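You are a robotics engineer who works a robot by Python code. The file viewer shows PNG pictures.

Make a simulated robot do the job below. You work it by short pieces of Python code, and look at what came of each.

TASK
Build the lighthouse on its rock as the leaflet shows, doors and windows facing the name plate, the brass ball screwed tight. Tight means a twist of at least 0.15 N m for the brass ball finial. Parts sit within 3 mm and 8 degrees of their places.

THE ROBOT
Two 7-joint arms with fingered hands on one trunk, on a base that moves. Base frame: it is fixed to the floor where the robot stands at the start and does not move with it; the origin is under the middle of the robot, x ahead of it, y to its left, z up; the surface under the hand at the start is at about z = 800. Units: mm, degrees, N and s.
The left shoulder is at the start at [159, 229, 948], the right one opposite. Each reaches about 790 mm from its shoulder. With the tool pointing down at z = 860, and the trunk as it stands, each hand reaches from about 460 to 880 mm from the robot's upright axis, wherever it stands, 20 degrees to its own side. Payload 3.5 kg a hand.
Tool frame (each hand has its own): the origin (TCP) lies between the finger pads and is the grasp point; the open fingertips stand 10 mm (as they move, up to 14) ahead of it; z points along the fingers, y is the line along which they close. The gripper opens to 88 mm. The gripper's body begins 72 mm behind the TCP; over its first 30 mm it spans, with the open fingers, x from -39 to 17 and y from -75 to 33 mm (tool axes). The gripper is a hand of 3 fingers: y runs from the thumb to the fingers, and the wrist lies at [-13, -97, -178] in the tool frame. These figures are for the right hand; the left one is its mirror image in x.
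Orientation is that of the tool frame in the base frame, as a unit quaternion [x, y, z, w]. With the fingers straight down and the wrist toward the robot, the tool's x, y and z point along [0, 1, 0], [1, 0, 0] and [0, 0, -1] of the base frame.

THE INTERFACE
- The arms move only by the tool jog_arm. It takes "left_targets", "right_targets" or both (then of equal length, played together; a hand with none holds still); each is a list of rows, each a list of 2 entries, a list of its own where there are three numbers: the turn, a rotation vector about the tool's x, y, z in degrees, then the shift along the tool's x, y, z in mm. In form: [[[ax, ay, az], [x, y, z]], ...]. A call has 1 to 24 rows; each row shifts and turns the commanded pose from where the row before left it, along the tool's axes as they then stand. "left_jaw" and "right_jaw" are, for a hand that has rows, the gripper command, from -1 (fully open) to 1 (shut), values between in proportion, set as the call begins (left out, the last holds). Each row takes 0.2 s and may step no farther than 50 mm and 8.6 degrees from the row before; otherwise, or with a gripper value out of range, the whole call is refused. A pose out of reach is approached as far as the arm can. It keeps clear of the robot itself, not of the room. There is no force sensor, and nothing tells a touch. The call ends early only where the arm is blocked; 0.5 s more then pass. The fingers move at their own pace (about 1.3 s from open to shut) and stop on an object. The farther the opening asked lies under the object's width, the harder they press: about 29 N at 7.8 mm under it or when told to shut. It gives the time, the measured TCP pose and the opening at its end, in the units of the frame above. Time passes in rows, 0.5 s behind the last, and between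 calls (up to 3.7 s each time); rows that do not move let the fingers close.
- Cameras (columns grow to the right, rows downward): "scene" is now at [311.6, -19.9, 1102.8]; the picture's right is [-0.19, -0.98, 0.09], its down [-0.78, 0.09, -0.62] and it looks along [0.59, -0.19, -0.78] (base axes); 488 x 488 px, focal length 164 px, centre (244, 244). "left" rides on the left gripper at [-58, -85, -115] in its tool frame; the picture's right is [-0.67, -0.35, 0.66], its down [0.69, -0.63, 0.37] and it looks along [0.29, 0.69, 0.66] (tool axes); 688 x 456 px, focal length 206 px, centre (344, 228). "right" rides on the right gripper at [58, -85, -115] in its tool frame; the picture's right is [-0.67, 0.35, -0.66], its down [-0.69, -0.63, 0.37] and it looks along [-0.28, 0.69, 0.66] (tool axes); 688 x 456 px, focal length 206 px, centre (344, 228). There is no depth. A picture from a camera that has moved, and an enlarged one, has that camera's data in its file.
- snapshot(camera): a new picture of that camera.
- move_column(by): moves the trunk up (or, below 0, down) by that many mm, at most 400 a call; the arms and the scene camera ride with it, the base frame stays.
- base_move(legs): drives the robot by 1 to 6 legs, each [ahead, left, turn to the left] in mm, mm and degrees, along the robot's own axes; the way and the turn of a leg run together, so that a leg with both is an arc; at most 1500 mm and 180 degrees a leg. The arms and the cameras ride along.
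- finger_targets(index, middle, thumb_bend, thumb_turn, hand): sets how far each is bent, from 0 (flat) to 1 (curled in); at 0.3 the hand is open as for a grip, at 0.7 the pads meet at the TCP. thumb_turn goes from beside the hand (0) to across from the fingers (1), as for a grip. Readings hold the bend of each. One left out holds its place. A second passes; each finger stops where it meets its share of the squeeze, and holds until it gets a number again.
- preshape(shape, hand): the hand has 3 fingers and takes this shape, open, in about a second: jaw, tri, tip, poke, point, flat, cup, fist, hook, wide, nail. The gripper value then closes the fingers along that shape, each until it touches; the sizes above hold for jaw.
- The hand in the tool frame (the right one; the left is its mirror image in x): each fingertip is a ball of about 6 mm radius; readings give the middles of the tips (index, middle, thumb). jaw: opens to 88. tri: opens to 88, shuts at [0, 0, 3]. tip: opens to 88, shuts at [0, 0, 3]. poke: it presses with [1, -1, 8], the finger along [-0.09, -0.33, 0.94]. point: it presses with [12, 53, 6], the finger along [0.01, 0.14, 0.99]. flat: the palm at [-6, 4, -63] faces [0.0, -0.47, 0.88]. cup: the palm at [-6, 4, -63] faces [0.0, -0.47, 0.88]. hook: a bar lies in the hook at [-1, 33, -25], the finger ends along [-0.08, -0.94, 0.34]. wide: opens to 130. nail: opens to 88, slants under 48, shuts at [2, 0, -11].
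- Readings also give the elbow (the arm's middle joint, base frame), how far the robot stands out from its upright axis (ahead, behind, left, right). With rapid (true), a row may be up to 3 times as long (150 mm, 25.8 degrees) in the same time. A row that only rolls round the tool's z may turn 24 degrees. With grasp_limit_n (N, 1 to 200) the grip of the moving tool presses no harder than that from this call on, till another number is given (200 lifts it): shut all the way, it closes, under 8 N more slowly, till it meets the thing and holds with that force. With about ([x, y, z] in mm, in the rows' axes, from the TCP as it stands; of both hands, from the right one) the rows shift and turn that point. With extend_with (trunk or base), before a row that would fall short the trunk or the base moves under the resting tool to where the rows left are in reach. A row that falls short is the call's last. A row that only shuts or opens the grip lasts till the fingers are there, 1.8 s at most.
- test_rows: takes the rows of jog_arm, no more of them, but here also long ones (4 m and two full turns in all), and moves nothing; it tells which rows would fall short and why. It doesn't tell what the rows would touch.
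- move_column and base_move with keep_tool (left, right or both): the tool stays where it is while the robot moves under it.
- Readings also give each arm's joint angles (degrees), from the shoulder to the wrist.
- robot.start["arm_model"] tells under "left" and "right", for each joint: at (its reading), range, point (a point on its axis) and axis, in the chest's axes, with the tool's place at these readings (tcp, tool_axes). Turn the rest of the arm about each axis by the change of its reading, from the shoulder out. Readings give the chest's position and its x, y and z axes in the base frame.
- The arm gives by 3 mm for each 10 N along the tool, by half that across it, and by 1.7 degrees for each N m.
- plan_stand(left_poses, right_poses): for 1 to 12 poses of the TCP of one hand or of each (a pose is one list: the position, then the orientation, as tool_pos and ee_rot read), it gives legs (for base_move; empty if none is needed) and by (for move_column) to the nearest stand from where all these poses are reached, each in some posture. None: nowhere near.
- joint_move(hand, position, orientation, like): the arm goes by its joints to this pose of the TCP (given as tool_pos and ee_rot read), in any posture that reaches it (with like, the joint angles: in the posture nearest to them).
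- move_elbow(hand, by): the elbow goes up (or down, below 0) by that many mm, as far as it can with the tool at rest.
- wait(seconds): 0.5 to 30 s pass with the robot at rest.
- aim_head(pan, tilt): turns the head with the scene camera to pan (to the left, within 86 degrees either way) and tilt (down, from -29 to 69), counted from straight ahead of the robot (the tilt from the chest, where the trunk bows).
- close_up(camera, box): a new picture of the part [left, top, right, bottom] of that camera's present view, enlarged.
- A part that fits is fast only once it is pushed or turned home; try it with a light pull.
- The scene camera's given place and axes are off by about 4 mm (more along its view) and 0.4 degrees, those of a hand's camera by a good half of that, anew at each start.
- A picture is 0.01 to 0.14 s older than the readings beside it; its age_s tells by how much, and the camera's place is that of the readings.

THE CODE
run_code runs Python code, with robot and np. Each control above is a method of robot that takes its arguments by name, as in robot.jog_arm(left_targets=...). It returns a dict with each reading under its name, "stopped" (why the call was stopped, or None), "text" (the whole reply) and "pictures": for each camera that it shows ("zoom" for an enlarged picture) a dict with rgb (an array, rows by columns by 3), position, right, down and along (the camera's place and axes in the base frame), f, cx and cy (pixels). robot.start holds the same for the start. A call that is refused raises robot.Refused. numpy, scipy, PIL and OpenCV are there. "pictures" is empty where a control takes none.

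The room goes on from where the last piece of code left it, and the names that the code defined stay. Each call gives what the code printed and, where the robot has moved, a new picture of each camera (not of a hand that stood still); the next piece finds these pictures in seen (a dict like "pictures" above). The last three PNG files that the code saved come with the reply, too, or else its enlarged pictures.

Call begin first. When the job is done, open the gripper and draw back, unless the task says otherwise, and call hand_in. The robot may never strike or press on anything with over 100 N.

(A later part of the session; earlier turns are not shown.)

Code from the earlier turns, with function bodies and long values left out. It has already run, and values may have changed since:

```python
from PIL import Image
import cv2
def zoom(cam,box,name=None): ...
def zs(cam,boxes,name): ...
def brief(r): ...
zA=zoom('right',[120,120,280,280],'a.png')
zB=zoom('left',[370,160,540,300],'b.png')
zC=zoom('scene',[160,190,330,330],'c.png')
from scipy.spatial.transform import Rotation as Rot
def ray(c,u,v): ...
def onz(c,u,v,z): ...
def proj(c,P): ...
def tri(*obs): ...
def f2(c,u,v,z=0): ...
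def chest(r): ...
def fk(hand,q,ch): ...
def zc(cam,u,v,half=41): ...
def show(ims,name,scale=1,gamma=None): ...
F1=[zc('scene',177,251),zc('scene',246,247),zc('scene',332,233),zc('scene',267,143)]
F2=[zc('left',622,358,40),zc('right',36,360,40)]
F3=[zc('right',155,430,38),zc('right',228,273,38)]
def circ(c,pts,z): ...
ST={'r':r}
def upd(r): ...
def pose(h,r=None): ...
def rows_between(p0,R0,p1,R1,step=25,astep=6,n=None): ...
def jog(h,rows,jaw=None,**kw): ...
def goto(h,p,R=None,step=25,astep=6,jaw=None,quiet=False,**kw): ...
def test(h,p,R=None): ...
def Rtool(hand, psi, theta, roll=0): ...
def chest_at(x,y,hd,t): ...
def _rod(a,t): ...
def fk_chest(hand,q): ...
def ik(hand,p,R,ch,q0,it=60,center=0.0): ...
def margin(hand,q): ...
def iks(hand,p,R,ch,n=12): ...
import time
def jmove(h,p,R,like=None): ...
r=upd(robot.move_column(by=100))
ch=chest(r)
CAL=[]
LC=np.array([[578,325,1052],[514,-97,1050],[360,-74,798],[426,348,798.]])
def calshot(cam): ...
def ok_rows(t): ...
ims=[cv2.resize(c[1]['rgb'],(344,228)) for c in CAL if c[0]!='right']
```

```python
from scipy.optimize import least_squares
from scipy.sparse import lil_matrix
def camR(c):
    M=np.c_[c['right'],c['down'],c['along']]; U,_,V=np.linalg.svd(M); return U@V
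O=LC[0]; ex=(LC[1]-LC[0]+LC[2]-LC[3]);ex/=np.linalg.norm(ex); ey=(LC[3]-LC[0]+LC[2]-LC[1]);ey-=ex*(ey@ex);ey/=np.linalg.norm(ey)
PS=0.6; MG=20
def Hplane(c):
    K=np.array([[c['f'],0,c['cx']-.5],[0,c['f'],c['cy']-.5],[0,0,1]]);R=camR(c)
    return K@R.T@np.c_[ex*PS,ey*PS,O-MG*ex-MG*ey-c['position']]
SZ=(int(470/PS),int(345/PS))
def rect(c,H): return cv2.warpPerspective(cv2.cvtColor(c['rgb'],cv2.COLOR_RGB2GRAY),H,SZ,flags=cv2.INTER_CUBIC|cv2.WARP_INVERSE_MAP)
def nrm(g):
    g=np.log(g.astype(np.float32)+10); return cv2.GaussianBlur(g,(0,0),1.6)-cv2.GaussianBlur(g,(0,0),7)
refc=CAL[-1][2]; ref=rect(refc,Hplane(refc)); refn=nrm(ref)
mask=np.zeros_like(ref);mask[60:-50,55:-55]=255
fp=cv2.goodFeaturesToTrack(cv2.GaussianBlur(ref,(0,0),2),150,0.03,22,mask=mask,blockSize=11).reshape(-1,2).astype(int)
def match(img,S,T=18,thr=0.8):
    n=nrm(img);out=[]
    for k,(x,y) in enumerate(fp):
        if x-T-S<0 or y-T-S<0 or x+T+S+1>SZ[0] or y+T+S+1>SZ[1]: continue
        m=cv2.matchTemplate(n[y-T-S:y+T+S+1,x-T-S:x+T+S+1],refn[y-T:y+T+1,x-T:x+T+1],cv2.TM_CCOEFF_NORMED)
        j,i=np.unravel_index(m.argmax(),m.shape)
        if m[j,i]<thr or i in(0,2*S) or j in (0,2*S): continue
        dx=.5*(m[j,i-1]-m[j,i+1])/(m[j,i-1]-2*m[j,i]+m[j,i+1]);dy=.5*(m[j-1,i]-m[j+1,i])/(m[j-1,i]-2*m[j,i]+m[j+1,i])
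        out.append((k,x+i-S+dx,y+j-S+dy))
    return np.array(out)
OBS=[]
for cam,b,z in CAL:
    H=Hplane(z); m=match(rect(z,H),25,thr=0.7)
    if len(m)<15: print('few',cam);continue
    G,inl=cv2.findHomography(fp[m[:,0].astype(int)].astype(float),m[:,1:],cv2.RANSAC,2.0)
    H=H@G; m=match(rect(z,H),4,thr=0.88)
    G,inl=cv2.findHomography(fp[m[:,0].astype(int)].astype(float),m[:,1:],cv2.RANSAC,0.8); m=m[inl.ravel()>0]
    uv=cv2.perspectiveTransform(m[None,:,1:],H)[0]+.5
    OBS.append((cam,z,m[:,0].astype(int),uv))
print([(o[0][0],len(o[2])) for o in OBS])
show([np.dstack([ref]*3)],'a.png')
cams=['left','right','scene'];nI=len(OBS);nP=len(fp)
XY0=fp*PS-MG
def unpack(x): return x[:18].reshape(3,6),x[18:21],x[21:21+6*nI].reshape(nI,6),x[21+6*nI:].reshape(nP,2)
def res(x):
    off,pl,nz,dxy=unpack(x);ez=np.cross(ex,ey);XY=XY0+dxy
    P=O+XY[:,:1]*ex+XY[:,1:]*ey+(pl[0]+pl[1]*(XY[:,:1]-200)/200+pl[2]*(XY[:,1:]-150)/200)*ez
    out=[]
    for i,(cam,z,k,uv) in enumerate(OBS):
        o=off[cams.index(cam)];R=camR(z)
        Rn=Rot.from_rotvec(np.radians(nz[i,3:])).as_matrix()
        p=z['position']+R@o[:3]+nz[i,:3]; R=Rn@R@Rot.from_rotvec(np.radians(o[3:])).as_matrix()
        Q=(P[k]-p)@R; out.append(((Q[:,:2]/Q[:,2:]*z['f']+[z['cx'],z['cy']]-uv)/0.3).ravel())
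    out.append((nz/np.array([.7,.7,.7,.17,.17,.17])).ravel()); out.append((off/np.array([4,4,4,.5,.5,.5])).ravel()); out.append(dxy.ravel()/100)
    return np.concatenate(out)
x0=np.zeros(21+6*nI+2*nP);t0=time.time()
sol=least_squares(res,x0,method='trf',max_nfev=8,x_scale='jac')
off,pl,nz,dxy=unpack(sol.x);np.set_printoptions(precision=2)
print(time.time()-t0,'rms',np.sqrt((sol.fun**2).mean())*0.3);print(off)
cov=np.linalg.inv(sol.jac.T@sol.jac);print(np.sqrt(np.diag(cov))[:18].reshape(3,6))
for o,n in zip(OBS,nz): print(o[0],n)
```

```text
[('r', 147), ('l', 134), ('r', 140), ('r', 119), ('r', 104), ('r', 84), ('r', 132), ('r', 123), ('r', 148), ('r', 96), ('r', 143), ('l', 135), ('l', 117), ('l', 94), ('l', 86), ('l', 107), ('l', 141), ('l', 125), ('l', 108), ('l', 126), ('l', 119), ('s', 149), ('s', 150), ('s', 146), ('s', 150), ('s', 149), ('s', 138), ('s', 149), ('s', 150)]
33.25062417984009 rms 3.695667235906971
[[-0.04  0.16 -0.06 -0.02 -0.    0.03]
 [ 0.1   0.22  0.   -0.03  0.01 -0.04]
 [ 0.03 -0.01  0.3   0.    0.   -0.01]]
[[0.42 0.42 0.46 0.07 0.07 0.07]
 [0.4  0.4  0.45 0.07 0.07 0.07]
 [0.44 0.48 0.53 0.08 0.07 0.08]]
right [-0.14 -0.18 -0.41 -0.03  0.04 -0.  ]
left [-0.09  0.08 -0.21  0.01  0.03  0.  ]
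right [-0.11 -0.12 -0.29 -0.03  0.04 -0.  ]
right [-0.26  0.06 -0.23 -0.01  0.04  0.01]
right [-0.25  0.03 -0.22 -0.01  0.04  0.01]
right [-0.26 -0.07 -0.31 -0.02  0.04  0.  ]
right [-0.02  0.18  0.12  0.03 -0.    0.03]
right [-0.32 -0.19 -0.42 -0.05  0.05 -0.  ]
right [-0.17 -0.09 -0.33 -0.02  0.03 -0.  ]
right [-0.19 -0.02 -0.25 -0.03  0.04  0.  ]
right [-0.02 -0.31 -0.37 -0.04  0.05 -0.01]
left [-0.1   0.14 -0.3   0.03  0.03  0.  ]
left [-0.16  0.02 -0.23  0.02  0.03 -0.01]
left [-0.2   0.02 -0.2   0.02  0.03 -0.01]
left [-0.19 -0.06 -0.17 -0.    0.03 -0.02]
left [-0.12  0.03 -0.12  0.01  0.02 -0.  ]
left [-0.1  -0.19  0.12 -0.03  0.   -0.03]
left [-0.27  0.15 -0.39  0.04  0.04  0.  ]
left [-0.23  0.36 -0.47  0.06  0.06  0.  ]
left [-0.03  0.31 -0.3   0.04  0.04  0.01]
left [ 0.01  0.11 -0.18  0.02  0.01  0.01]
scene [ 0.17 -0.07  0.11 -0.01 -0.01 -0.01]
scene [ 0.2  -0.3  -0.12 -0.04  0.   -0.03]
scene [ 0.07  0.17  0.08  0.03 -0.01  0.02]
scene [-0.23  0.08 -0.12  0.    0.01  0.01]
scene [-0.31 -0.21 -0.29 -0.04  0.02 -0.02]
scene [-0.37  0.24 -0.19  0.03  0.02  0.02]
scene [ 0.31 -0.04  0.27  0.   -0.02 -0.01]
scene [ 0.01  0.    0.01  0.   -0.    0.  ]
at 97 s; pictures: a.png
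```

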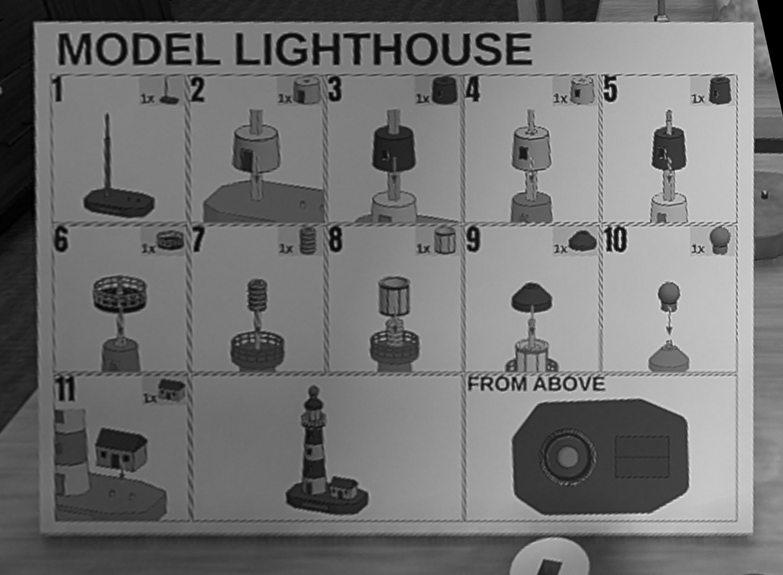

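```python
def GN(f,x,it=4,eps=1e-3):
    for k in range(it):
        r0=f(x);J=np.array([(f(x+eps*e)-r0)/eps for e in np.eye(len(x))]).T
        x=x-np.linalg.solve(J.T@J,J.T@r0)
    return x,f(x),J
x,rr,J=GN(res,x0,4)
off,pl,nz,dxy=unpack(x)
print('rms',np.sqrt((rr**2).mean())*0.3);print(off)
print(np.sqrt(np.diag(np.linalg.inv(J.T@J)))[:18].reshape(3,6))
for o,n in zip(OBS,nz): print(o[0],n)
print(nz.std(0))
```

```text
rms 0.06791595612274011
[[ 2.29  0.91 -0.91 -0.1   0.18  0.12]
 [-3.46  0.97 -1.41 -0.31  0.13 -0.11]
 [-2.32 -0.85  6.11  0.35  0.19 -0.19]]
[[0.42 0.42 0.46 0.07 0.07 0.07]
 [0.39 0.39 0.45 0.07 0.07 0.07]
 [0.44 0.47 0.52 0.08 0.08 0.08]]
right [-0.84 -0.52 -1.44 -0.02  0.06 -0.  ]
left [-0.26 -0.04 -0.21  0.    0.04  0.  ]
right [ 0.89  0.38 -0.62 -0.02  0.02 -0.03]
right [-0.6   0.37 -0.08 -0.06 -0.03 -0.01]
right [ 0.6  -0.18  0.56  0.1   0.07 -0.1 ]
right [-0.28 -0.55 -0.04 -0.03 -0.03 -0.08]
right [-0.08  1.14  0.76  0.18 -0.1  -0.03]
right [ 0.06  0.8   0.75 -0.02 -0.09 -0.02]
right [ 0.51 -0.25 -0.54  0.07  0.07  0.04]
right [-0.59 -0.25  0.89 -0.21  0.09  0.11]
right [ 0.12 -0.66  0.13  0.03  0.03 -0.04]
left [ 0.2   0.43 -1.01  0.05  0.18  0.03]
left [ 0.19 -0.51 -0.59  0.08  0.02  0.02]
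left [-0.47  0.29  0.39  0.09 -0.01  0.02]
left [ 0.17 -1.01  0.89  0.03  0.01 -0.1 ]
left [-0.98  0.27 -0.45  0.19  0.05 -0.04]
left [ 1.11  0.25  1.14 -0.74 -0.02  0.12]
left [ 0.44  0.73 -0.95 -0.07 -0.08  0.04]
left [-0.72 -0.14  0.14 -0.09 -0.07 -0.09]
left [-0.32  0.13  0.64  0.17 -0.24 -0.08]
left [ 0.5  -0.53 -0.24  0.07  0.07  0.09]
scene [ 0.16 -0.03 -0.05 -0.02  0.01 -0.02]
scene [ 0.16 -0.   -0.04 -0.02  0.04  0.02]
scene [-0.12 -0.17  0.01  0.03 -0.03 -0.02]
scene [ 0.02  0.12  0.03  0.04 -0.02  0.02]
scene [ 0.17  0.07  0.    0.01  0.02 -0.  ]
scene [-0.09  0.   -0.02  0.05 -0.   -0.02]
scene [ 0.06 -0.12 -0.05 -0.03 -0.   -0.04]
scene [-0.01 -0.05 -0.01  0.    0.   -0.01]
[0.48 0.45 0.6  0.16 0.07 0.06]
at 97 s; pictures: none, as the robot has not moved
```

```python
SG=np.array([[.12,.12,.12,.03,.03,.03] if o[0]=='scene' else [.65,.65,.65,.09,.09,.09] for o in OBS]); SG[np.abs(nz[:,3])>0.5]*=6
_res0=res
def res2(x):
    r=_res0(x).copy(); n=len(r)-2*nP-18-6*nI
    r[:n]*=2; r[n:n+6*nI]=(unpack(x)[2]/SG).ravel(); return r
x,rr,J=GN(res2,x,2); off,pl,nz,dxy=unpack(x); print(off);print(np.sqrt(np.diag(np.linalg.inv(J.T@J)))[:18].reshape(3,6))
OFF={c:off[i].copy() for i,c in enumerate(cams)}
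def fix(c,cam):
    if c.get('cam'): return c
    o=OFF[cam];R=camR(c);d=dict(c);d['position']=np.array(c['position'])+R@o[:3];R=R@Rot.from_rotvec(np.radians(o[3:])).as_matrix()
    d['right'],d['down'],d['along']=R.T;d['cam']=cam;return d
def snap(cam): return fix(robot.snapshot(camera=cam)['pictures'][cam],cam)
def zoom(cam,box,name=None):
    z=fix(robot.close_up(camera=cam,box=[int(b) for b in box])['pictures']['zoom'],cam)
    if name: Image.fromarray(z['rgb']).save(name)
    return z
zA,zB,zC=fix(zA,'right'),fix(zB,'left'),fix(zC,'scene')
F1=[fix(f,'scene') for f in F1];F2=[fix(F2[0],'left'),fix(F2[1],'right')];F3=[fix(f,'right') for f in F3]
a=F1[0];b=F2[0]
cs=[tri((a,210,212),(b,283,196)),tri((a,256,219),(b,369,189)),tri((a,247,262),(b,419,262)),tri((a,201,256),(b,331,266))]
for c in cs: print(c)
P=np.array([c[0] for c in cs]);print(np.linalg.norm(P-np.roll(P,1,0),axis=1));zt=P[:,2].mean()
print('top',circ(a,[(138,244),(234,154),(318,232),(222,324)],zt))
for z in [790,795,800]: print(z,circ(a,[(358,256),(268,344),(330,318),(340,207)],z))
print('roof',tri((F1[1],739-488,236),(F2[1],879-688,236)))
print('glass top',tri((F1[2],1254-976,233),(F3[0],348,325)))
print('ball',tri((F1[3],1712-1464,235),(F3[1],1029-688,237)))
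print('leaflet corner',tri((F1[1],724-488,80),(F2[1],1247-688,19)))
print('mast top',tri((zA,462,253),(zB,389,58),(zC,282,96)))
print('mast sh',tri((zA,440,281),(zB,410,103),(zC,279,130)))
print('mast base',tri((zA,399,335),(zB,450,185)))
print('peg1',tri((zA,444,362),(zB,499,135)))
print('peg2',tri((zA,463,375),(zB,522,114),(zC,318,189)))
print('lens',tri((zA,389,199),(zB,262,196),(zC,210,146)))
print('gallery',tri((zA,317,237),(zB,312,262)))
print('red big',tri((zA,233,259),(zB,348,327)))
print('white big',tri((zA,190,123),(zB,194,349)))
print('red small',tri((zA,254,63),(zB,130,303),(zC,113,140)))
print('house',tri((zA,297,127),(zB,188,271)))
print('table corner',tri((zA,260,25),(zB,84,301),(zC,96,131)))
print('shelf table corner',tri((zA,473,212),(zB,270,122),(zC,243,125)))
# camera in tool frame
r=upd(robot.wait(seconds=0.5))
for h in ['left','right']:
    c=robot.snapshot(camera=h)['pictures'][h]; p,R=pose(h); print(h,R.T@(c['position']-p),(R.T@camR(c)).T*1000)
```

```text
[[ 1.96  1.12 -1.25 -0.05  0.12  0.13]
 [-3.82  0.78 -1.47 -0.28  0.1  -0.17]
 [-2.55 -0.88  6.04  0.38  0.17 -0.25]]
[[0.33 0.29 0.32 0.04 0.04 0.03]
 [0.27 0.27 0.31 0.04 0.04 0.03]
 [0.13 0.14 0.17 0.02 0.02 0.02]]
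(array([327.79,  48.34, 842.67]), [0.6, 0.6])
(array([323.97,  38.27, 842.12]), [0.6, 0.6])
(array([314.06,  42.24, 841.42]), [0.7, 0.7])
(array([317.81,  52.11, 842.02]), [0.6, 0.6])
[10.69 10.79 10.7  10.58]
top (array([321.26,  44.74]), np.float64(20.788796058997537))
790 (array([323.74,  47.45]), np.float64(24.597665745148763))
795 (array([322.79,  46.34]), np.float64(24.179320801248505))
800 (array([321.84,  45.23]), np.float64(23.760975857350093))
roof (array([307.5 , -63.61, 821.96]), [0.6, 0.6])
glass top (array([ 296.66, -218.75,  835.51]), [0.7, 0.7])
ball (array([ 497.82, -151.53,  819.93]), [0.8, 0.8])
leaflet corner (array([357.7 , -73.26, 805.79]), [0.5, 0.5])
mast top (array([ 691.63,  -65.36, 1070.99]), [1.4, 1.4, 0.2])
mast sh (array([693.11, -65.35, 996.98]), [1.2, 1.3, 0.4])
mast base (array([695.38, -66.19, 817.88]), [1.2, 1.2])
peg1 (array([ 698.36, -127.61,  831.14]), [0.6, 0.6])
peg2 (array([ 699.91, -155.26,  832.99]), [0.7, 0.9, 0.7])
lens (array([819.86,  68.39, 837.26]), [1.8, 2.1, 1.5])
gallery (array([729.49,  83.57, 810.8 ]), [1.2, 1.2])
red big (array([640.67, 104.99, 831.4 ]), [1.0, 1.0])
white big (array([726.27, 246.94, 837.66]), [1.3, 1.3])
red small (array([829.58, 277.52, 844.83]), [1.7, 1.5, 0.3])
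house (array([806.26, 193.32, 844.  ]), [1.2, 1.2])
table corner (array([907.15, 341.45, 801.8 ]), [1.3, 1.5, 1.8])
shelf table corner (array([901.62,  -4.08, 824.88]), [1.6, 1.7, 1.2])
left [ -59.48  -87.8  -116.22] [[-669.38 -348.2   656.27]
 [ 685.48 -630.07  364.87]
 [ 286.45  694.09  660.44]]
right [  58.08  -86.36 -113.5 ] [[-668.16  349.64 -656.74]
 [-687.   -628.8   364.19]
 [-285.63  694.52  660.35]]
at 98 s; pictures: scene
```

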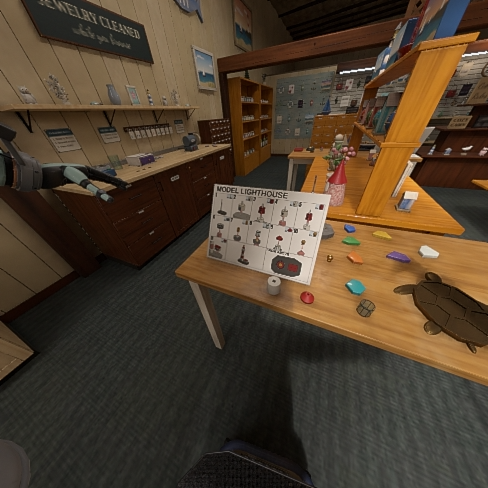

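```python
XYl=XY0+dxy;ez=np.cross(ex,ey)
PL=O+XYl[:,:1]*ex+XYl[:,1:]*ey+(pl[0]+pl[1]*(XYl[:,:1]-200)/200+pl[2]*(XYl[:,1:]-150)/200)*ez
def pnp_leaf(cam):
    b=snap(cam);uv=proj(b,LC); H,W=b['rgb'].shape[:2]
    lo=np.clip(uv.min(0)-5,0,[W,H]);hi=np.clip(uv.max(0)+5,0,[W,H]); z=zoom(cam,[*lo,*hi])
    H=Hplane(z); m=match(rect(z,H),25,thr=0.7)
    G,inl=cv2.findHomography(fp[m[:,0].astype(int)].astype(float),m[:,1:],cv2.RANSAC,2.0)
    H=H@G; m=match(rect(z,H),4,thr=0.88)
    G,inl=cv2.findHomography(fp[m[:,0].astype(int)].astype(float),m[:,1:],cv2.RANSAC,0.8); m=m[inl.ravel()>0]
    uv=cv2.perspectiveTransform(m[None,:,1:],H)[0]+.5;k=m[:,0].astype(int)
    def f(x):
        R=Rot.from_rotvec(np.radians(x[3:])).as_matrix()@camR(z);Q=(PL[k]-z['position']-x[:3])@R
        return (Q[:,:2]/Q[:,2:]*z['f']+[z['cx'],z['cy']]-uv).ravel()
    x,_,_=GN(f,np.zeros(6),3); return z,x
goto('left',[330,280,1080],Rtool('left',-65,40))
def rep(r):
    z,x=pnp_leaf('left'); print('tool',r['left_tool_pos'],'camread',z['position'],'true',z['position']+x[:3],'d',x,'q',r['left_joint angles'])
rep(ST['r'])
for i in range(3): rep(upd(robot.wait(seconds=1)))
for i in range(4): rep(upd(robot.aim_head(pan=15+5*i,tilt=25)))
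for i in range(4): rep(jog('left',[[[0,0,0],[0,0.5,0]]]))
print(pose('left')[1][:,1])
```

```text
left at [ 330.9  282.6 1079.8] err [ 0.9  2.6 -0.2] rot err [0.5  0.38 0.11] w 87.5 q [56.6, 93.0, -19.9, 112.4, 98.4, -59.2, 102.3] elbow [-50.8, 522.5, 1100.0]
tool [330.9, 282.6, 1079.8] camread [ 229.58  289.12 1199.32] true [ 230.4   289.66 1199.67] d [0.82 0.54 0.35 0.   0.1  0.1 ] q [56.6, 93.0, -19.9, 112.4, 98.4, -59.2, 102.3]
tool [330.7, 282.8, 1079.8] camread [ 229.48  289.32 1199.32] true [ 230.18  290.12 1199.41] d [ 0.69  0.8   0.09 -0.    0.08  0.09] q [56.6, 93.0, -19.9, 112.4, 98.4, -59.2, 102.3]
tool [330.7, 282.8, 1079.8] camread [ 229.38  289.32 1199.32] true [ 230.15  290.11 1199.41] d [0.77 0.79 0.09 0.   0.08 0.09] q [56.6, 93.0, -19.9, 112.4, 98.4, -59.2, 102.3]
tool [330.7, 282.8, 1079.8] camread [ 229.48  289.32 1199.32] true [ 230.17  290.11 1199.41] d [0.69 0.8  0.09 0.   0.08 0.09] q [56.6, 93.0, -19.9, 112.4, 98.4, -59.2, 102.3]
tool [330.7, 282.8, 1079.8] camread [ 229.38  289.32 1199.32] true [ 230.16  290.11 1199.4 ] d [ 0.78  0.79  0.08 -0.    0.08  0.09] q [56.6, 93.0, -19.9, 112.4, 98.4, -59.2, 102.3]
tool [330.7, 282.8, 1079.8] camread [ 229.48  289.32 1199.32] true [ 230.16  290.11 1199.4 ] d [ 0.68  0.79  0.08 -0.    0.08  0.09] q [56.6, 93.0, -19.9, 112.4, 98.4, -59.2, 102.3]
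tool [330.7, 282.8, 1079.8] camread [ 229.48  289.32 1199.32] true [ 230.17  290.11 1199.41] d [0.69 0.79 0.09 0.   0.08 0.09] q [56.6, 93.0, -19.9, 112.4, 98.4, -59.2, 102.3]
tool [330.7, 282.8, 1079.8] camread [ 229.48  289.32 1199.32] true [ 230.17  290.11 1199.41] d [ 0.69  0.79  0.09 -0.    0.08  0.09] q [56.6, 93.0, -19.9, 112.4, 98.4, -59.2, 102.3]
tool [330.7, 282.8, 1079.8] camread [ 229.48  289.32 1199.32] true [ 230.15  290.13 1199.38] d [ 0.67  0.82  0.06 -0.    0.08  0.09] q [56.6, 93.0, -19.9, 112.4, 98.4, -59.2, 102.3]
tool [330.7, 282.6, 1079.2] camread [ 232.08  290.42 1199.02] true [ 230.92  290.62 1199.  ] d [-1.17  0.21 -0.03 -0.08  0.01  0.04] q [56.7, 92.9, -19.9, 112.2, 98.5, -59.3, 102.1]
tool [330.7, 282.6, 1079.3] camread [ 232.08  290.42 1199.12] true [ 230.93  290.63 1199.49] d [-1.16  0.21  0.37 -0.07  0.02  0.05] q [56.7, 92.9, -19.9, 112.1, 98.5, -59.3, 102.1]
tool [330.7, 282.6, 1079.3] camread [ 232.08  290.42 1199.12] true [ 230.9   290.63 1199.47] d [-1.19  0.22  0.35 -0.07  0.02  0.05] q [56.7, 92.9, -19.9, 112.1, 98.5, -59.3, 102.1]
[ 0.91  0.42 -0.  ]
at 109 s; pictures: scene, left, 200_zoom.png, 203_zoom.png, 206_zoom.png
```

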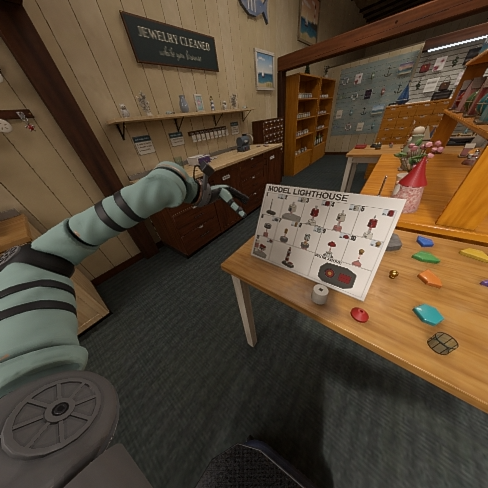

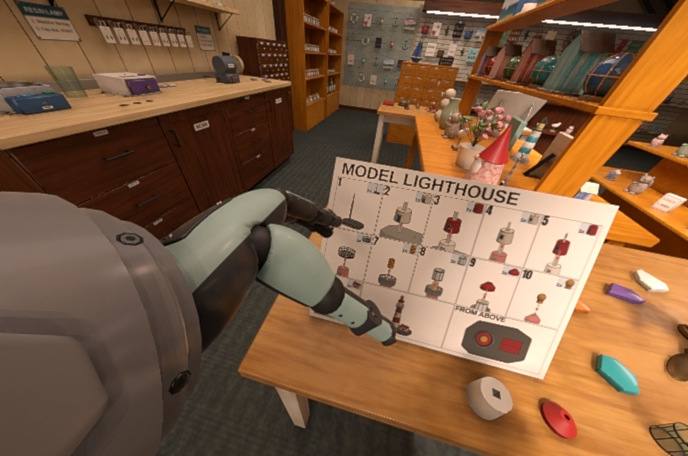

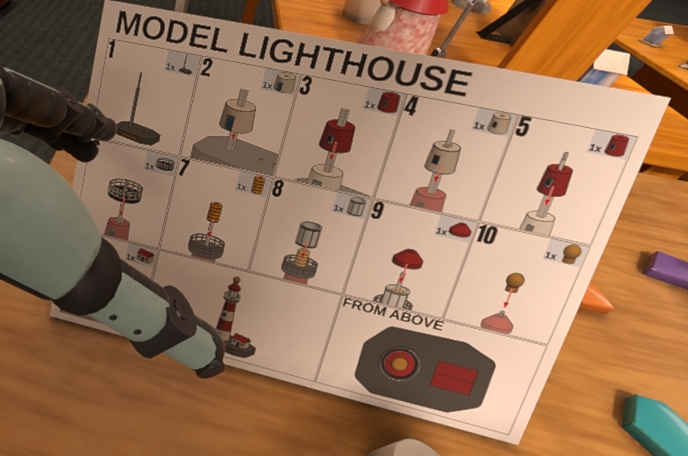

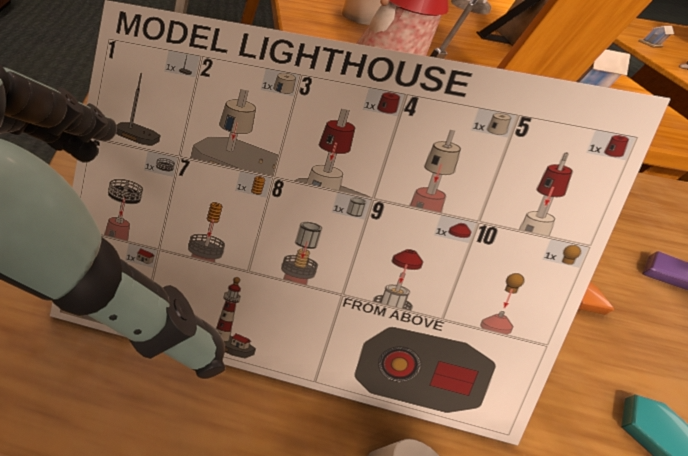

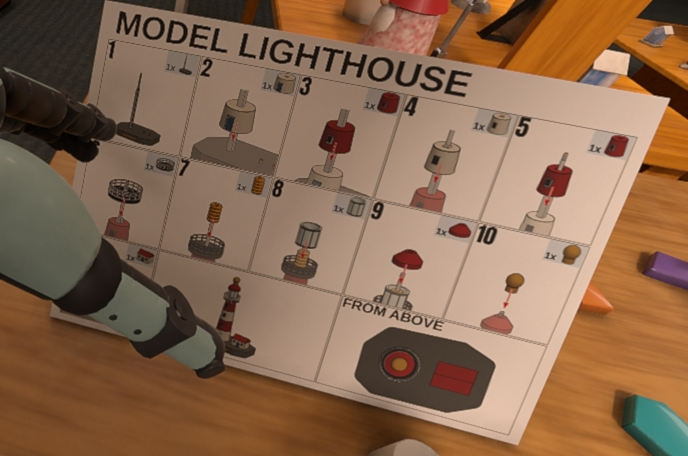

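```python
np.set_printoptions(precision=1)
goto('left',[260,250,1150],Rtool('left',-65,40))
goto('right',[260,-250,1150],Rtool('right',65,40))
brief(upd(robot.move_column(by=120)))
r=upd(robot.base_move(legs=[[0,830,0]])); brief(r); print(r['stands out'])
r=upd(robot.aim_head(pan=-15,tilt=35))
```

```text
left at [ 260.8  249.4 1150.8] err [ 0.8 -0.6  0.8] rot err [-0.3 -0.1 -0.1] w 87.5 q [61.6, 105.1, -14.2, 121.8, 110.2, -63.5, 112.1] elbow [-93.4, 519.7, 1154.9]
right at [ 261.5 -249.4 1149.9] err [ 1.5  0.6 -0.1] rot err [-0.5  0.2  0. ] w 87.8 q [18.9, 114.6, 23.3, 118.8, 113.1, -53.8, 107.2] elbow [-115.2, -509.2, 1193.5]
{'time': 114.3, 'stopped': None, 'left_tool_pos': [261.2, 251.4, 1269.0], 'left_ee_rot': [0.487, 0.763, -0.23, 0.356], 'left_gripper_width': 87.5, 'right_tool_pos': [260.3, -247.7, 1270.4], 'right_ee_rot': [0.765, 0.489, 0.353, -0.224], 'right_gripper_width': 87.8, 'trunk travel left (down, up)': [-269.0, 185.0], 'robot x, y, heading': [-249.7, -1.5, 0.1], 'chest position': [-246.3, 0.3, 1191.5]}
{'time': 118.5, 'stopped': None, 'left_tool_pos': [261.2, 1067.7, 1269.9], 'left_ee_rot': [0.489, 0.761, -0.231, 0.358], 'left_gripper_width': 87.5, 'right_tool_pos': [258.3, 567.0, 1270.1], 'right_ee_rot': [0.766, 0.488, 0.353, -0.225], 'right_gripper_width': 87.8, 'trunk travel left (down, up)': [-267.0, 187.0], 'robot x, y, heading': [-247.3, 813.2, -0.2], 'chest position': [-246.2, 818.8, 1191.5]}
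[565.0, 248.0, 583.0, 530.0]
at 120 s; pictures: scene, right, left
```

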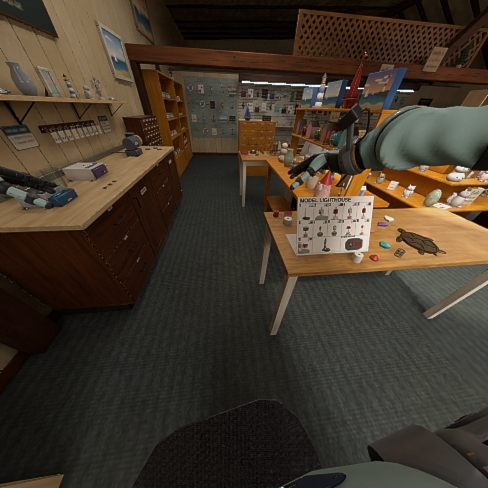

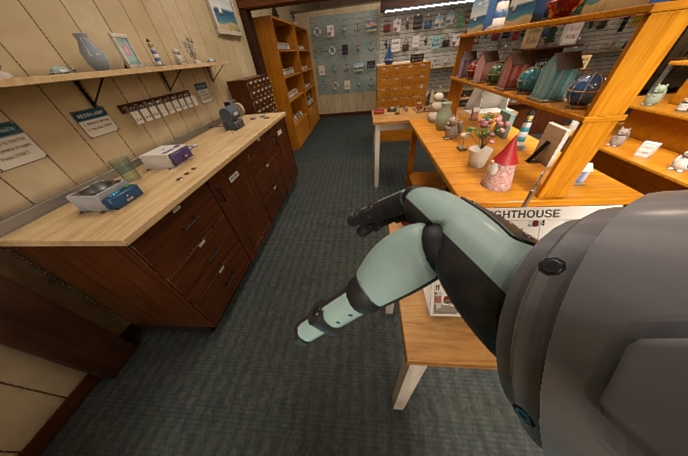

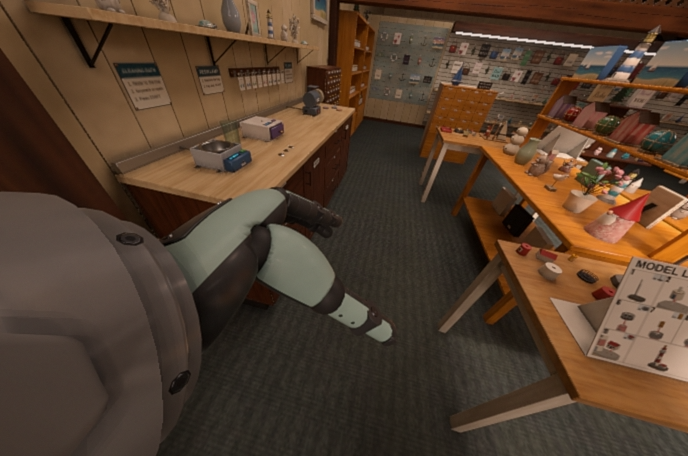

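```python
s=fix(seen['scene'],'scene');rr_=fix(seen['right'],'right')
print('counter top corner',tri((s,117,230),(rr_,128,246)),'floor',onz(s,135,306,0),'legs',onz(s,274,334,0),onz(s,262,283,0))
def drive_legs(x,y,hd):
    X,Y,H=ST['r']['robot x, y, heading'];c,s_=np.cos(np.radians(H)),np.sin(np.radians(H))
    return [float(c*(x-X)+s_*(y-Y)),float(-s_*(x-X)+c*(y-Y)),float((hd-H+180)%360-180)]
def drive(x,y,hd,**kw):
    a,l,t=drive_legs(x,y,hd)
    legs=[]
    if np.hypot(a,l)>3: legs.append([a,l,0])
    if abs(t)>0.5: legs.append([0,0,t])
    if not legs: return ST['r']
    r=upd(robot.base_move(legs=legs,**kw)); print('base',r['robot x, y, heading'],r['stands out']); return r
drive(850,850,-100)
r=upd(robot.aim_head(pan=0,tilt=45))
```

```text
counter top corner (array([ 618.3, 1178.9,  990. ]), [24.8, 24.8]) floor [ 875.3 1504.1    0. ] legs [343.4 374.9   0. ] [842.  299.2   0. ]
base [857.9, 847.1, -100.4] [565.0, 258.0, 580.0, 533.0]
at 131 s; pictures: scene, right, left
```

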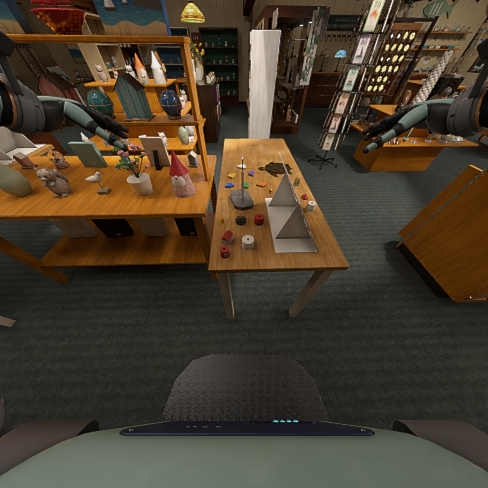

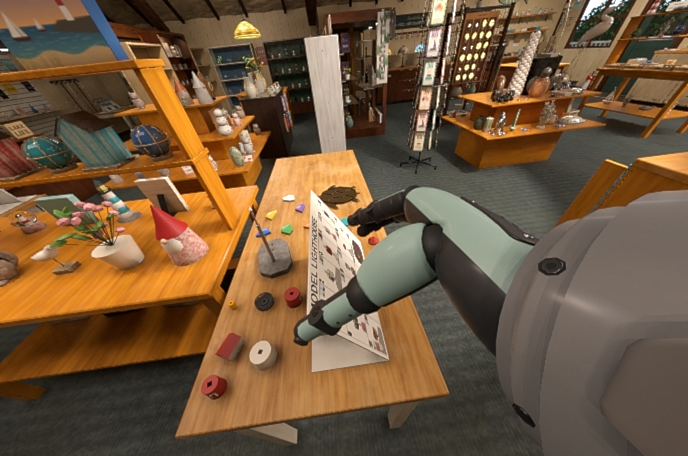

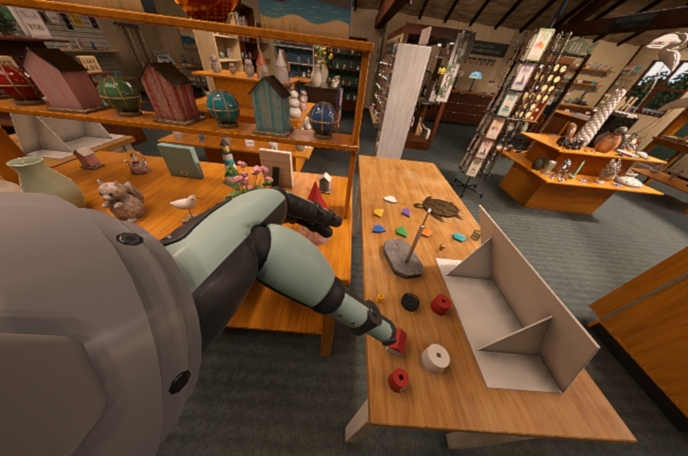

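```python
drive(830,700,-100)
upd(robot.aim_head(pan=-5,tilt=45)); upd(robot.wait(seconds=1))
OBJ=dict(wbig=[726,247,820],rbig=[641,105,820],rsmall=[830,278,820],house=[806,193,820],gallery=[729,84,810],lens=[820,68,815],rock=[697,-100,820],mtop=[694,-66,1035])
def zat(cam,P,size=None,b=None):
    b=b or snap(cam); u,v=proj(b,P); H,W=b['rgb'].shape[:2]
    half=H/12
    if size:
        d=np.asarray(P,float)-b['position']; w=d@b['along']; half=max(half,size/2*b['f']*np.linalg.norm(d)/w**2)
    return zc(cam,u,v,min(half,H/2))
def look(c,P,size=100,n=400,up=(0,0,1)):
    # virtual camera that looks straight at P
    P=np.asarray(P,float);d=P-c['position'];D=np.linalg.norm(d);a=d/D;r=np.cross(a,up);r/=np.linalg.norm(r);dn=np.cross(a,r)
    f=n*D/size;Kv=np.array([[f,0,n/2-.5],[0,f,n/2-.5],[0,0,1]]);K=np.array([[c['f'],0,c['cx']-.5],[0,c['f'],c['cy']-.5],[0,0,1]])
    H=K@camR(c).T@np.c_[r,dn,a]@np.linalg.inv(Kv)
    return dict(rgb=cv2.warpPerspective(c['rgb'],H,(n,n),flags=cv2.INTER_CUBIC|cv2.WARP_INVERSE_MAP),position=c['position'],right=r,down=dn,along=a,f=f,cx=n/2,cy=n/2,cam=c['cam'])
def grid(ims,name,cols,gamma=None):
    ims=[i['rgb'] if isinstance(i,dict) else i for i in ims]
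    h=max(i.shape[0] for i in ims);w=max(i.shape[1] for i in ims)
    ims=[np.pad(i,((0,h-i.shape[0]),(0,w-i.shape[1]),(0,0))) for i in ims]
    while len(ims)%cols: ims.append(ims[0]*0)
    im=np.vstack([np.hstack(ims[i:i+cols]) for i in range(0,len(ims),cols)])
    if gamma: im=(255*(im/255.)**gamma).astype(np.uint8)
    Image.fromarray(im).save(name)
V={}
for cam in ['scene','left','right']:
    b=snap(cam)
    for k,P in OBJ.items():
        sz=220 if k=='rock' else 100
        V[k,cam]=zat(cam,P,sz,b)
grid([look(V[k,cam],OBJ[k],220 if k=='rock' else 100,300) for cam in ['scene','left','right'] for k in list(OBJ)[:6]],'a.png',6,0.8)
grid([look(V[k,cam],OBJ[k],220 if k=='rock' else 100,400) for k in list(OBJ)[6:] for cam in ['scene','left','right']],'b.png',3,0.8)
```

```text
base [825.7, 702.5, -100.6] [566.0, 264.0, 580.0, 533.0]
at 135 s; pictures: scene, right, left, a.png, b.png
```

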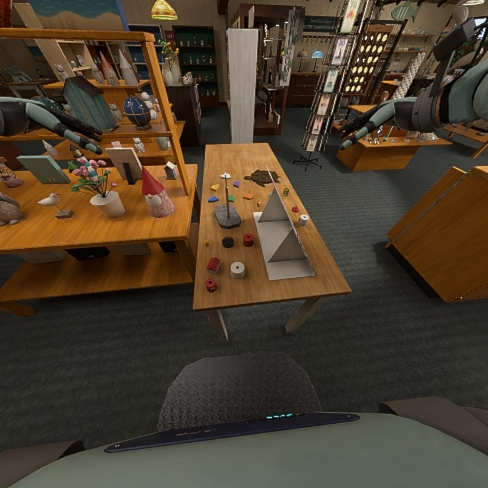

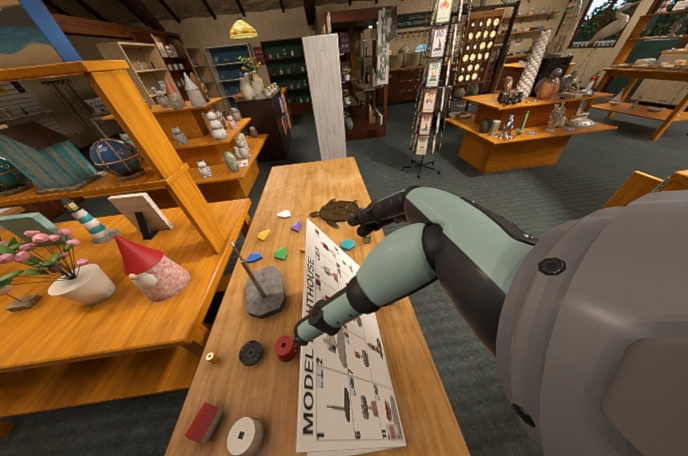

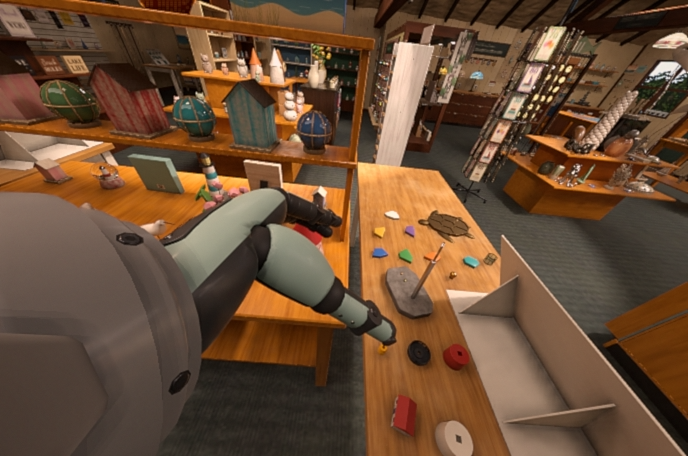

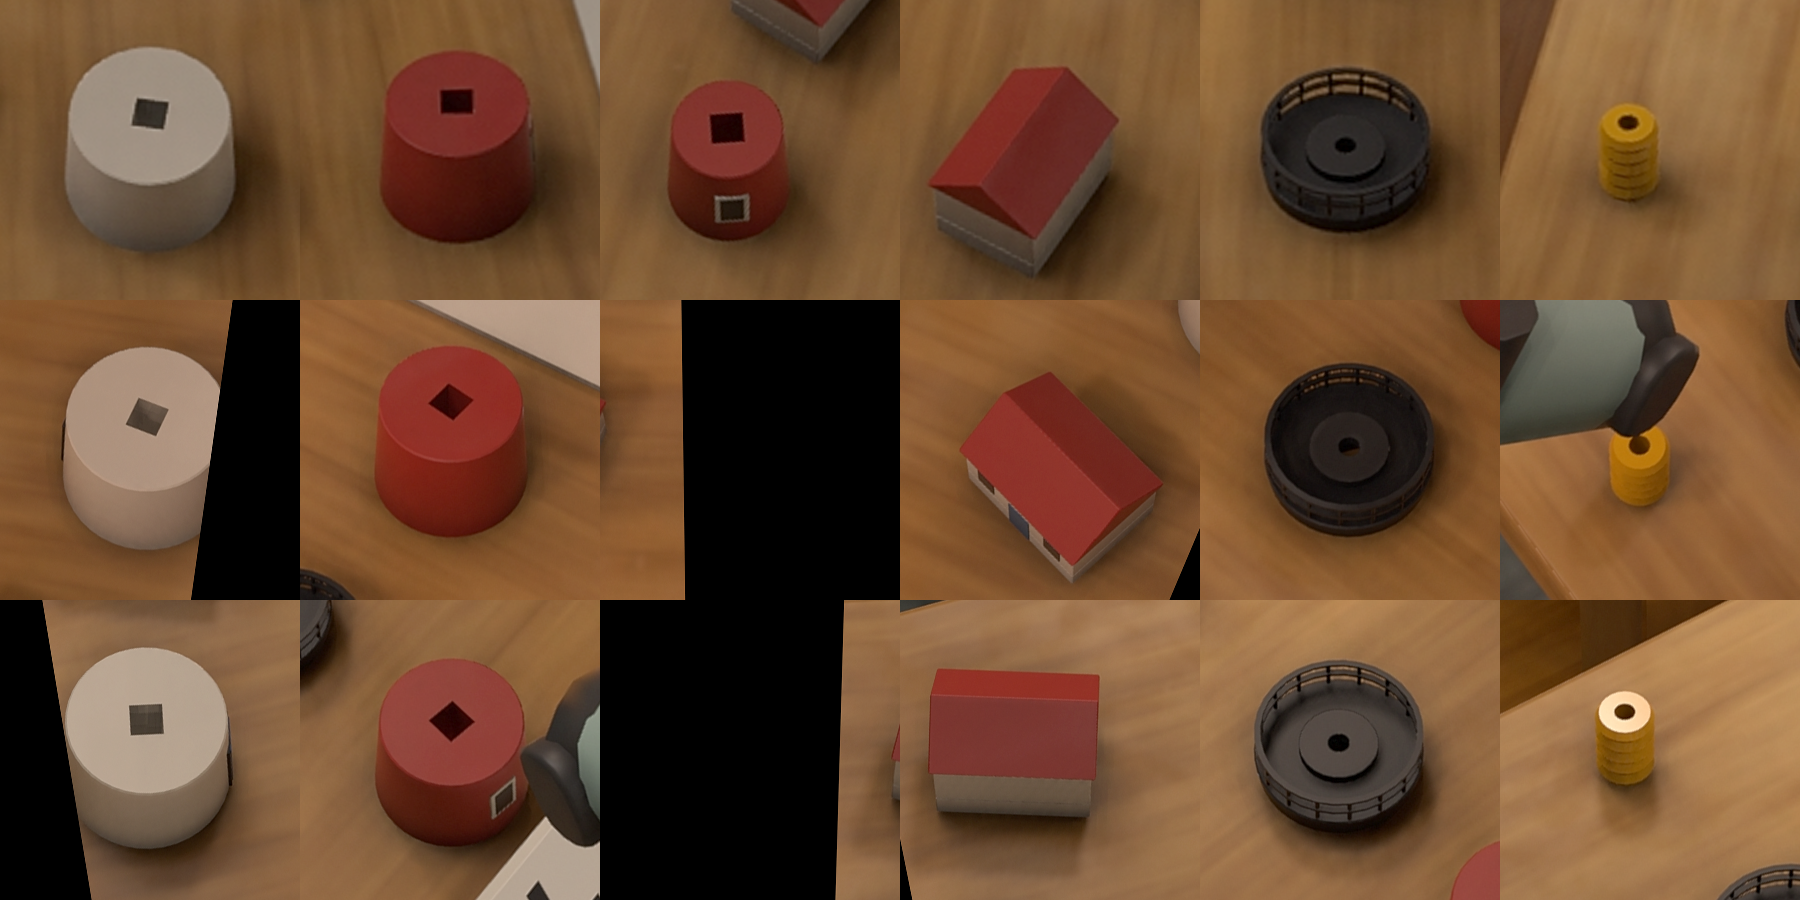

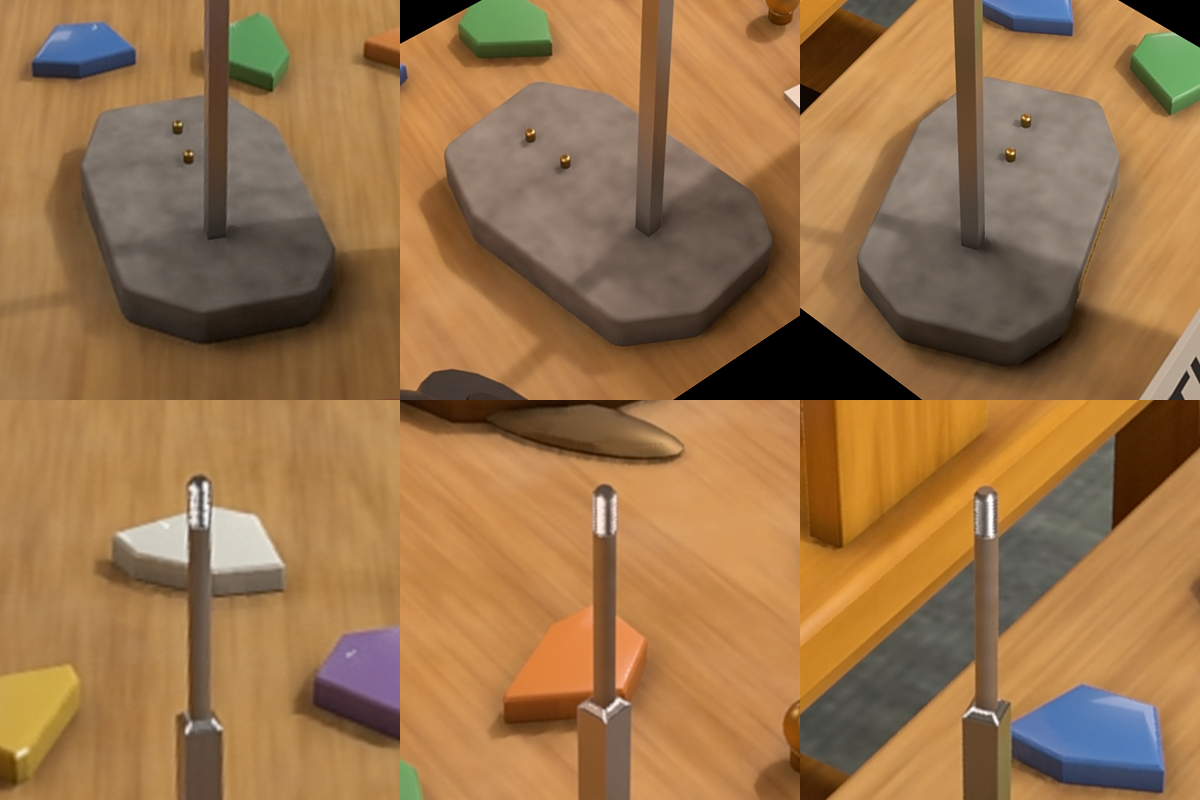

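```python
from scipy.ndimage import map_coordinates
def PR(x): return np.array(x[:3],float),Rot.from_rotvec(np.radians([x[3],x[4],0])).as_matrix()@Rot.from_euler('z',x[5],degrees=True).as_matrix()
def ring(r,h,a): return np.c_[r*np.cos(a),r*np.sin(a),np.full(len(a),h)],np.c_[-np.sin(a),np.cos(a),0*a]
def seg(A,B,n,e=0.15):
    t=np.linspace(e,1-e,n)[:,None];A=np.array(A,float);B=np.array(B,float);return A+(B-A)*t,np.tile((B-A)/np.linalg.norm(B-A),(n,1))
def sil(c,r0,h0,r1,h1):
    # silhouette half angle of a cone frustum seen from local point c
    k=(r1-r0)/(h1-h0);rc=r0+k*(c[2]-h0);D=np.hypot(c[0],c[1]);return np.arctan2(c[1],c[0]),np.arccos(np.clip(rc/D,-1,1))
def frus(c,r0,h0,r1,h1,n=24,top='full',bot=True,ns=8):
    a0,da=sil(c,r0,h0,r1,h1);E=[]
    if bot: E.append(ring(r0,h0,a0+np.linspace(-da,da,n)*0.97))
    if top in('full','far'): E.append(ring(r1,h1,a0+np.pi+np.linspace(-1,1,n)*(np.pi-da)*0.97))
    if top in('full','near'): E.append(ring(r1,h1,a0+np.linspace(-da,da,n)*0.9))
    if ns:
      for s in(-1,1):
        a=a0+s*da;E.append(seg([r0*np.cos(a),r0*np.sin(a),h0],[r1*np.cos(a),r1*np.sin(a),h1],ns))
    return E
def m_drum(c,d):
    rb,rt,h,a=d;a=a/2;E=frus(c,rb,0,rt,h,top='far')
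    Q=[[a,a,h],[-a,a,h],[-a,-a,h],[a,-a,h]]
    return E+[seg(Q[i],Q[(i+1)%4],6,0.2) for i in range(4)]
def m_mast(c,d):
    a,r,hs,ht=d;a=a/2;E=frus(c,r,hs+8,r,ht-14,top=None,bot=False,ns=16)
    Q=np.array([[a,a],[-a,a],[-a,-a],[a,-a]]);ang=np.arctan2(c[0]*(Q[:,1]-c[1])-c[1]*(Q[:,0]-c[0]),-(c[0]*(Q[:,0]-c[0])+c[1]*(Q[:,1]-c[1])))
    for i in(ang.argmin(),ang.argmax()): E.append(seg([*Q[i],0],[*Q[i],hs],40,0.03))
    return E
def mpts(model,x,c):
    p,R=PR(x);E=model(R.T@(c['position']-p),x[6:]);P=np.vstack([e[0] for e in E]);T=np.vstack([e[1] for e in E])
    return P@R.T+p,T@R.T
def _prep(c):
    if '_g' not in c:
        g=np.sqrt(c['rgb'].astype(np.float32)+8)*16; c['_g']=cv2.GaussianBlur(g,(0,0),0.9)
    return c['_g']
def find_edges(c,P,T,smm,thr=2.0):
    g=_prep(c);uv=proj(c,P);t=proj(c,P+T*0.1)-uv;t/=np.linalg.norm(t,axis=1)[:,None];n=np.c_[-t[:,1],t[:,0]]
    sc=np.linalg.norm(proj(c,P+np.cross(T,P-c['position'])/np.linalg.norm(np.cross(T,P-c['position']),axis=1)[:,None]*0.1)-uv,axis=1)*10
    S=max(2.5,smm*np.median(sc));s=np.arange(-S-1,S+1.01,0.5)
    prof=0
    for k in(-2,-1,0,1,2):
        Q=uv[:,None]+n[:,None]*s[None,:,None]+t[:,None]*k-0.5
        prof=prof+np.stack([map_coordinates(g[...,j],[Q[...,1],Q[...,0]],order=1,mode='nearest') for j in range(3)],-1)/5
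    G=np.linalg.norm(prof[:,2:]-prof[:,:-2],axis=2);ss=s[1:-1]
    pk=np.zeros_like(G,bool);pk[:,1:-1]=(G[:,1:-1]>=G[:,2:])&(G[:,1:-1]>=G[:,:-2])
    i=(G*pk*np.exp(-0.5*(ss/S/0.8)**2)).argmax(1).clip(1,len(ss)-2);j=np.arange(len(P))
    den=G[j,i-1]-2*G[j,i]+G[j,i+1];d=ss[i]+0.25*(G[j,i-1]-G[j,i+1])/np.where(den<0,den,-1e9)
    H,W=g.shape[:2];ok=(G[j,i]>thr)&pk[j,i]&(uv[:,0]>S+2)&(uv[:,0]<W-S-2)&(uv[:,1]>S+2)&(uv[:,1]<H-S-2)
    if 'mask' in c: ok&=c['mask'](P,uv)
    return uv+n*d[:,None],n,sc,ok
def fit(model,x,views,sig,sched=(3,2,1,0.6,0.5),shift=None,verbose=True):
    # sig: prior sigma of each parameter (0 = fixed); shift: sigma (mm) of a free shift of each view's camera
    x=np.array(x,float);x0=x.copy();sig=np.array(sig,float);fr=np.where(sig>0)[0];nv=len(views)
    if shift is None: shift=[0]*nv
    if np.isscalar(shift): shift=[0.12 if c['cam']=='scene' else shift for c in views]
    sv=[i for i in range(nv) if shift[i]>0];sh=np.zeros((nv,3))
    def vw(i,sh): 
        _prep(views[i]);return dict(views[i],position=views[i]['position']+sh[i])
    for smm in sched:
        D=[find_edges(vw(i,sh),*mpts(model,x,vw(i,sh)),smm) for i in range(nv)];ok=np.concatenate([d[3] for d in D])
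        def f(y):
            xx=x.copy();xx[fr]=y[:len(fr)];s2=sh.copy();s2[sv]=y[len(fr):].reshape(-1,3)
            e=np.concatenate([((proj(vw(i,s2),mpts(model,xx,vw(i,s2))[0])-D[i][0])*D[i][1]).sum(1)/D[i][2] for i in range(nv)])
            return e,np.r_[(xx-x0)[fr]/sig[fr],(s2[sv]/np.array(shift)[sv,None]).ravel() if sv else []]
        y=np.r_[x[fr],sh[sv].ravel()];e0,p0=f(y);Js=[f(y+1e-3*u) for u in np.eye(len(y))]
        Je=np.array([(a-e0)/1e-3 for a,b in Js]).T;Jp=np.array([(b-p0)/1e-3 for a,b in Js]).T;Je=np.clip(Je,-20,20);dy=0*y
        for k in range(12):
            e=e0+Je@dy;s=max(0.1,smm*0.5*0.7**k);w=ok/(1+(e/s)**2)**2/0.2**2
            A=Je.T@(Je*w[:,None])+Jp.T@Jp;dy=-np.linalg.solve(A,Je.T@(w*e0)+Jp.T@p0)
        y=y+dy;x[fr]=y[:len(fr)];sh[sv]=y[len(fr):].reshape(-1,3);e=e0+Je@dy
    inl=ok&(np.abs(e)<0.25);sd=np.zeros(len(x));sd[fr]=np.sqrt(np.diag(np.linalg.inv(A)))[:len(fr)]
    cnt=[int(a.sum()) for a in np.split(inl,np.cumsum([len(d[3]) for d in D])[:-1])]
    if verbose: print(np.round(x,2).tolist(),'sd',np.round(sd[fr],2).tolist(),'inl',cnt,'of',len(D[0][3]),'rms %.2f'%np.sqrt((e[inl]**2).mean()))
    ST['sh']=sh;ST['sd']=sd
    return x
def overlay(c,model,x,P=None,size=90,n=360,sh=None,more=()):
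    if sh is not None: c=dict(c,position=c['position']+sh)
    if P is None: P=np.array(x[:3])+[0,0,15]
    v=look(c,P,size,n);im=v['rgb'].copy()
    for m_,x_ in [(model,x)]+list(more):
        for u in proj(v,mpts(m_,np.array(x_,float),v)[0])-0.5:
            if np.abs(u).max()<2000: cv2.circle(im,(int(round(u[0]*16)),int(round(u[1]*16))),10,(0,255,0),-1,cv2.LINE_AA,4)
    return im
np.set_printoptions(precision=2)
X={};ims=[]
for k,x,cs in [('wbig',[726,247,800,0,0,60,28.5,26.5,42,10.7],['scene','left','right']),('rbig',[641,105,800,0,0,163,26,23.7,42,10.7],['scene','left','right']),('rsmall',[830,278,800,0,0,93,21,18.5,42,10.7],['scene'])]:
    vs=[V[k,c] for c in cs]
    sig=[5,5,5,0,0,20,3,3,5,0.5] if k!='rsmall' else [5,5,0,0,0,20,3,3,1,0.3]
    if k=='rsmall': x[2]=X['wbig'][2];x[8]=X['wbig'][8]
    X[k]=fit(m_drum,x,vs,sig,(4,3,2,1,0.6,0.5),shift=0.65);ims+=[overlay(v,m_drum,X[k],n=260,sh=s) for v,s in zip(vs,ST['sh'])]
grid(ims,'a.png',7,0.8)
```

```text
[726.1, 247.34, 802.6, 0.0, 0.0, 68.06, 29.01, 25.97, 40.81, 10.56] sd [0.15, 0.41, 0.76, 0.77, 0.07, 0.06, 0.22, 0.06] inl [86, 69, 68] of 88 rms 0.09
[638.72, 105.62, 802.69, 0.0, 0.0, 162.62, 26.12, 23.18, 41.0, 10.42] sd [0.23, 0.56, 0.73, 0.89, 0.06, 0.06, 0.15, 0.07] inl [59, 75, 74] of 88 rms 0.09
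[828.53, 280.97, 802.6, 0.0, 0.0, 107.94, 18.23, 22.11, 40.63, 10.63] sd [0.26, 0.49, 9.99, 0.39, 0.48, 0.66, 0.22] inl [11] of 88 rms 0.09
at 135 s; pictures: a.png
```

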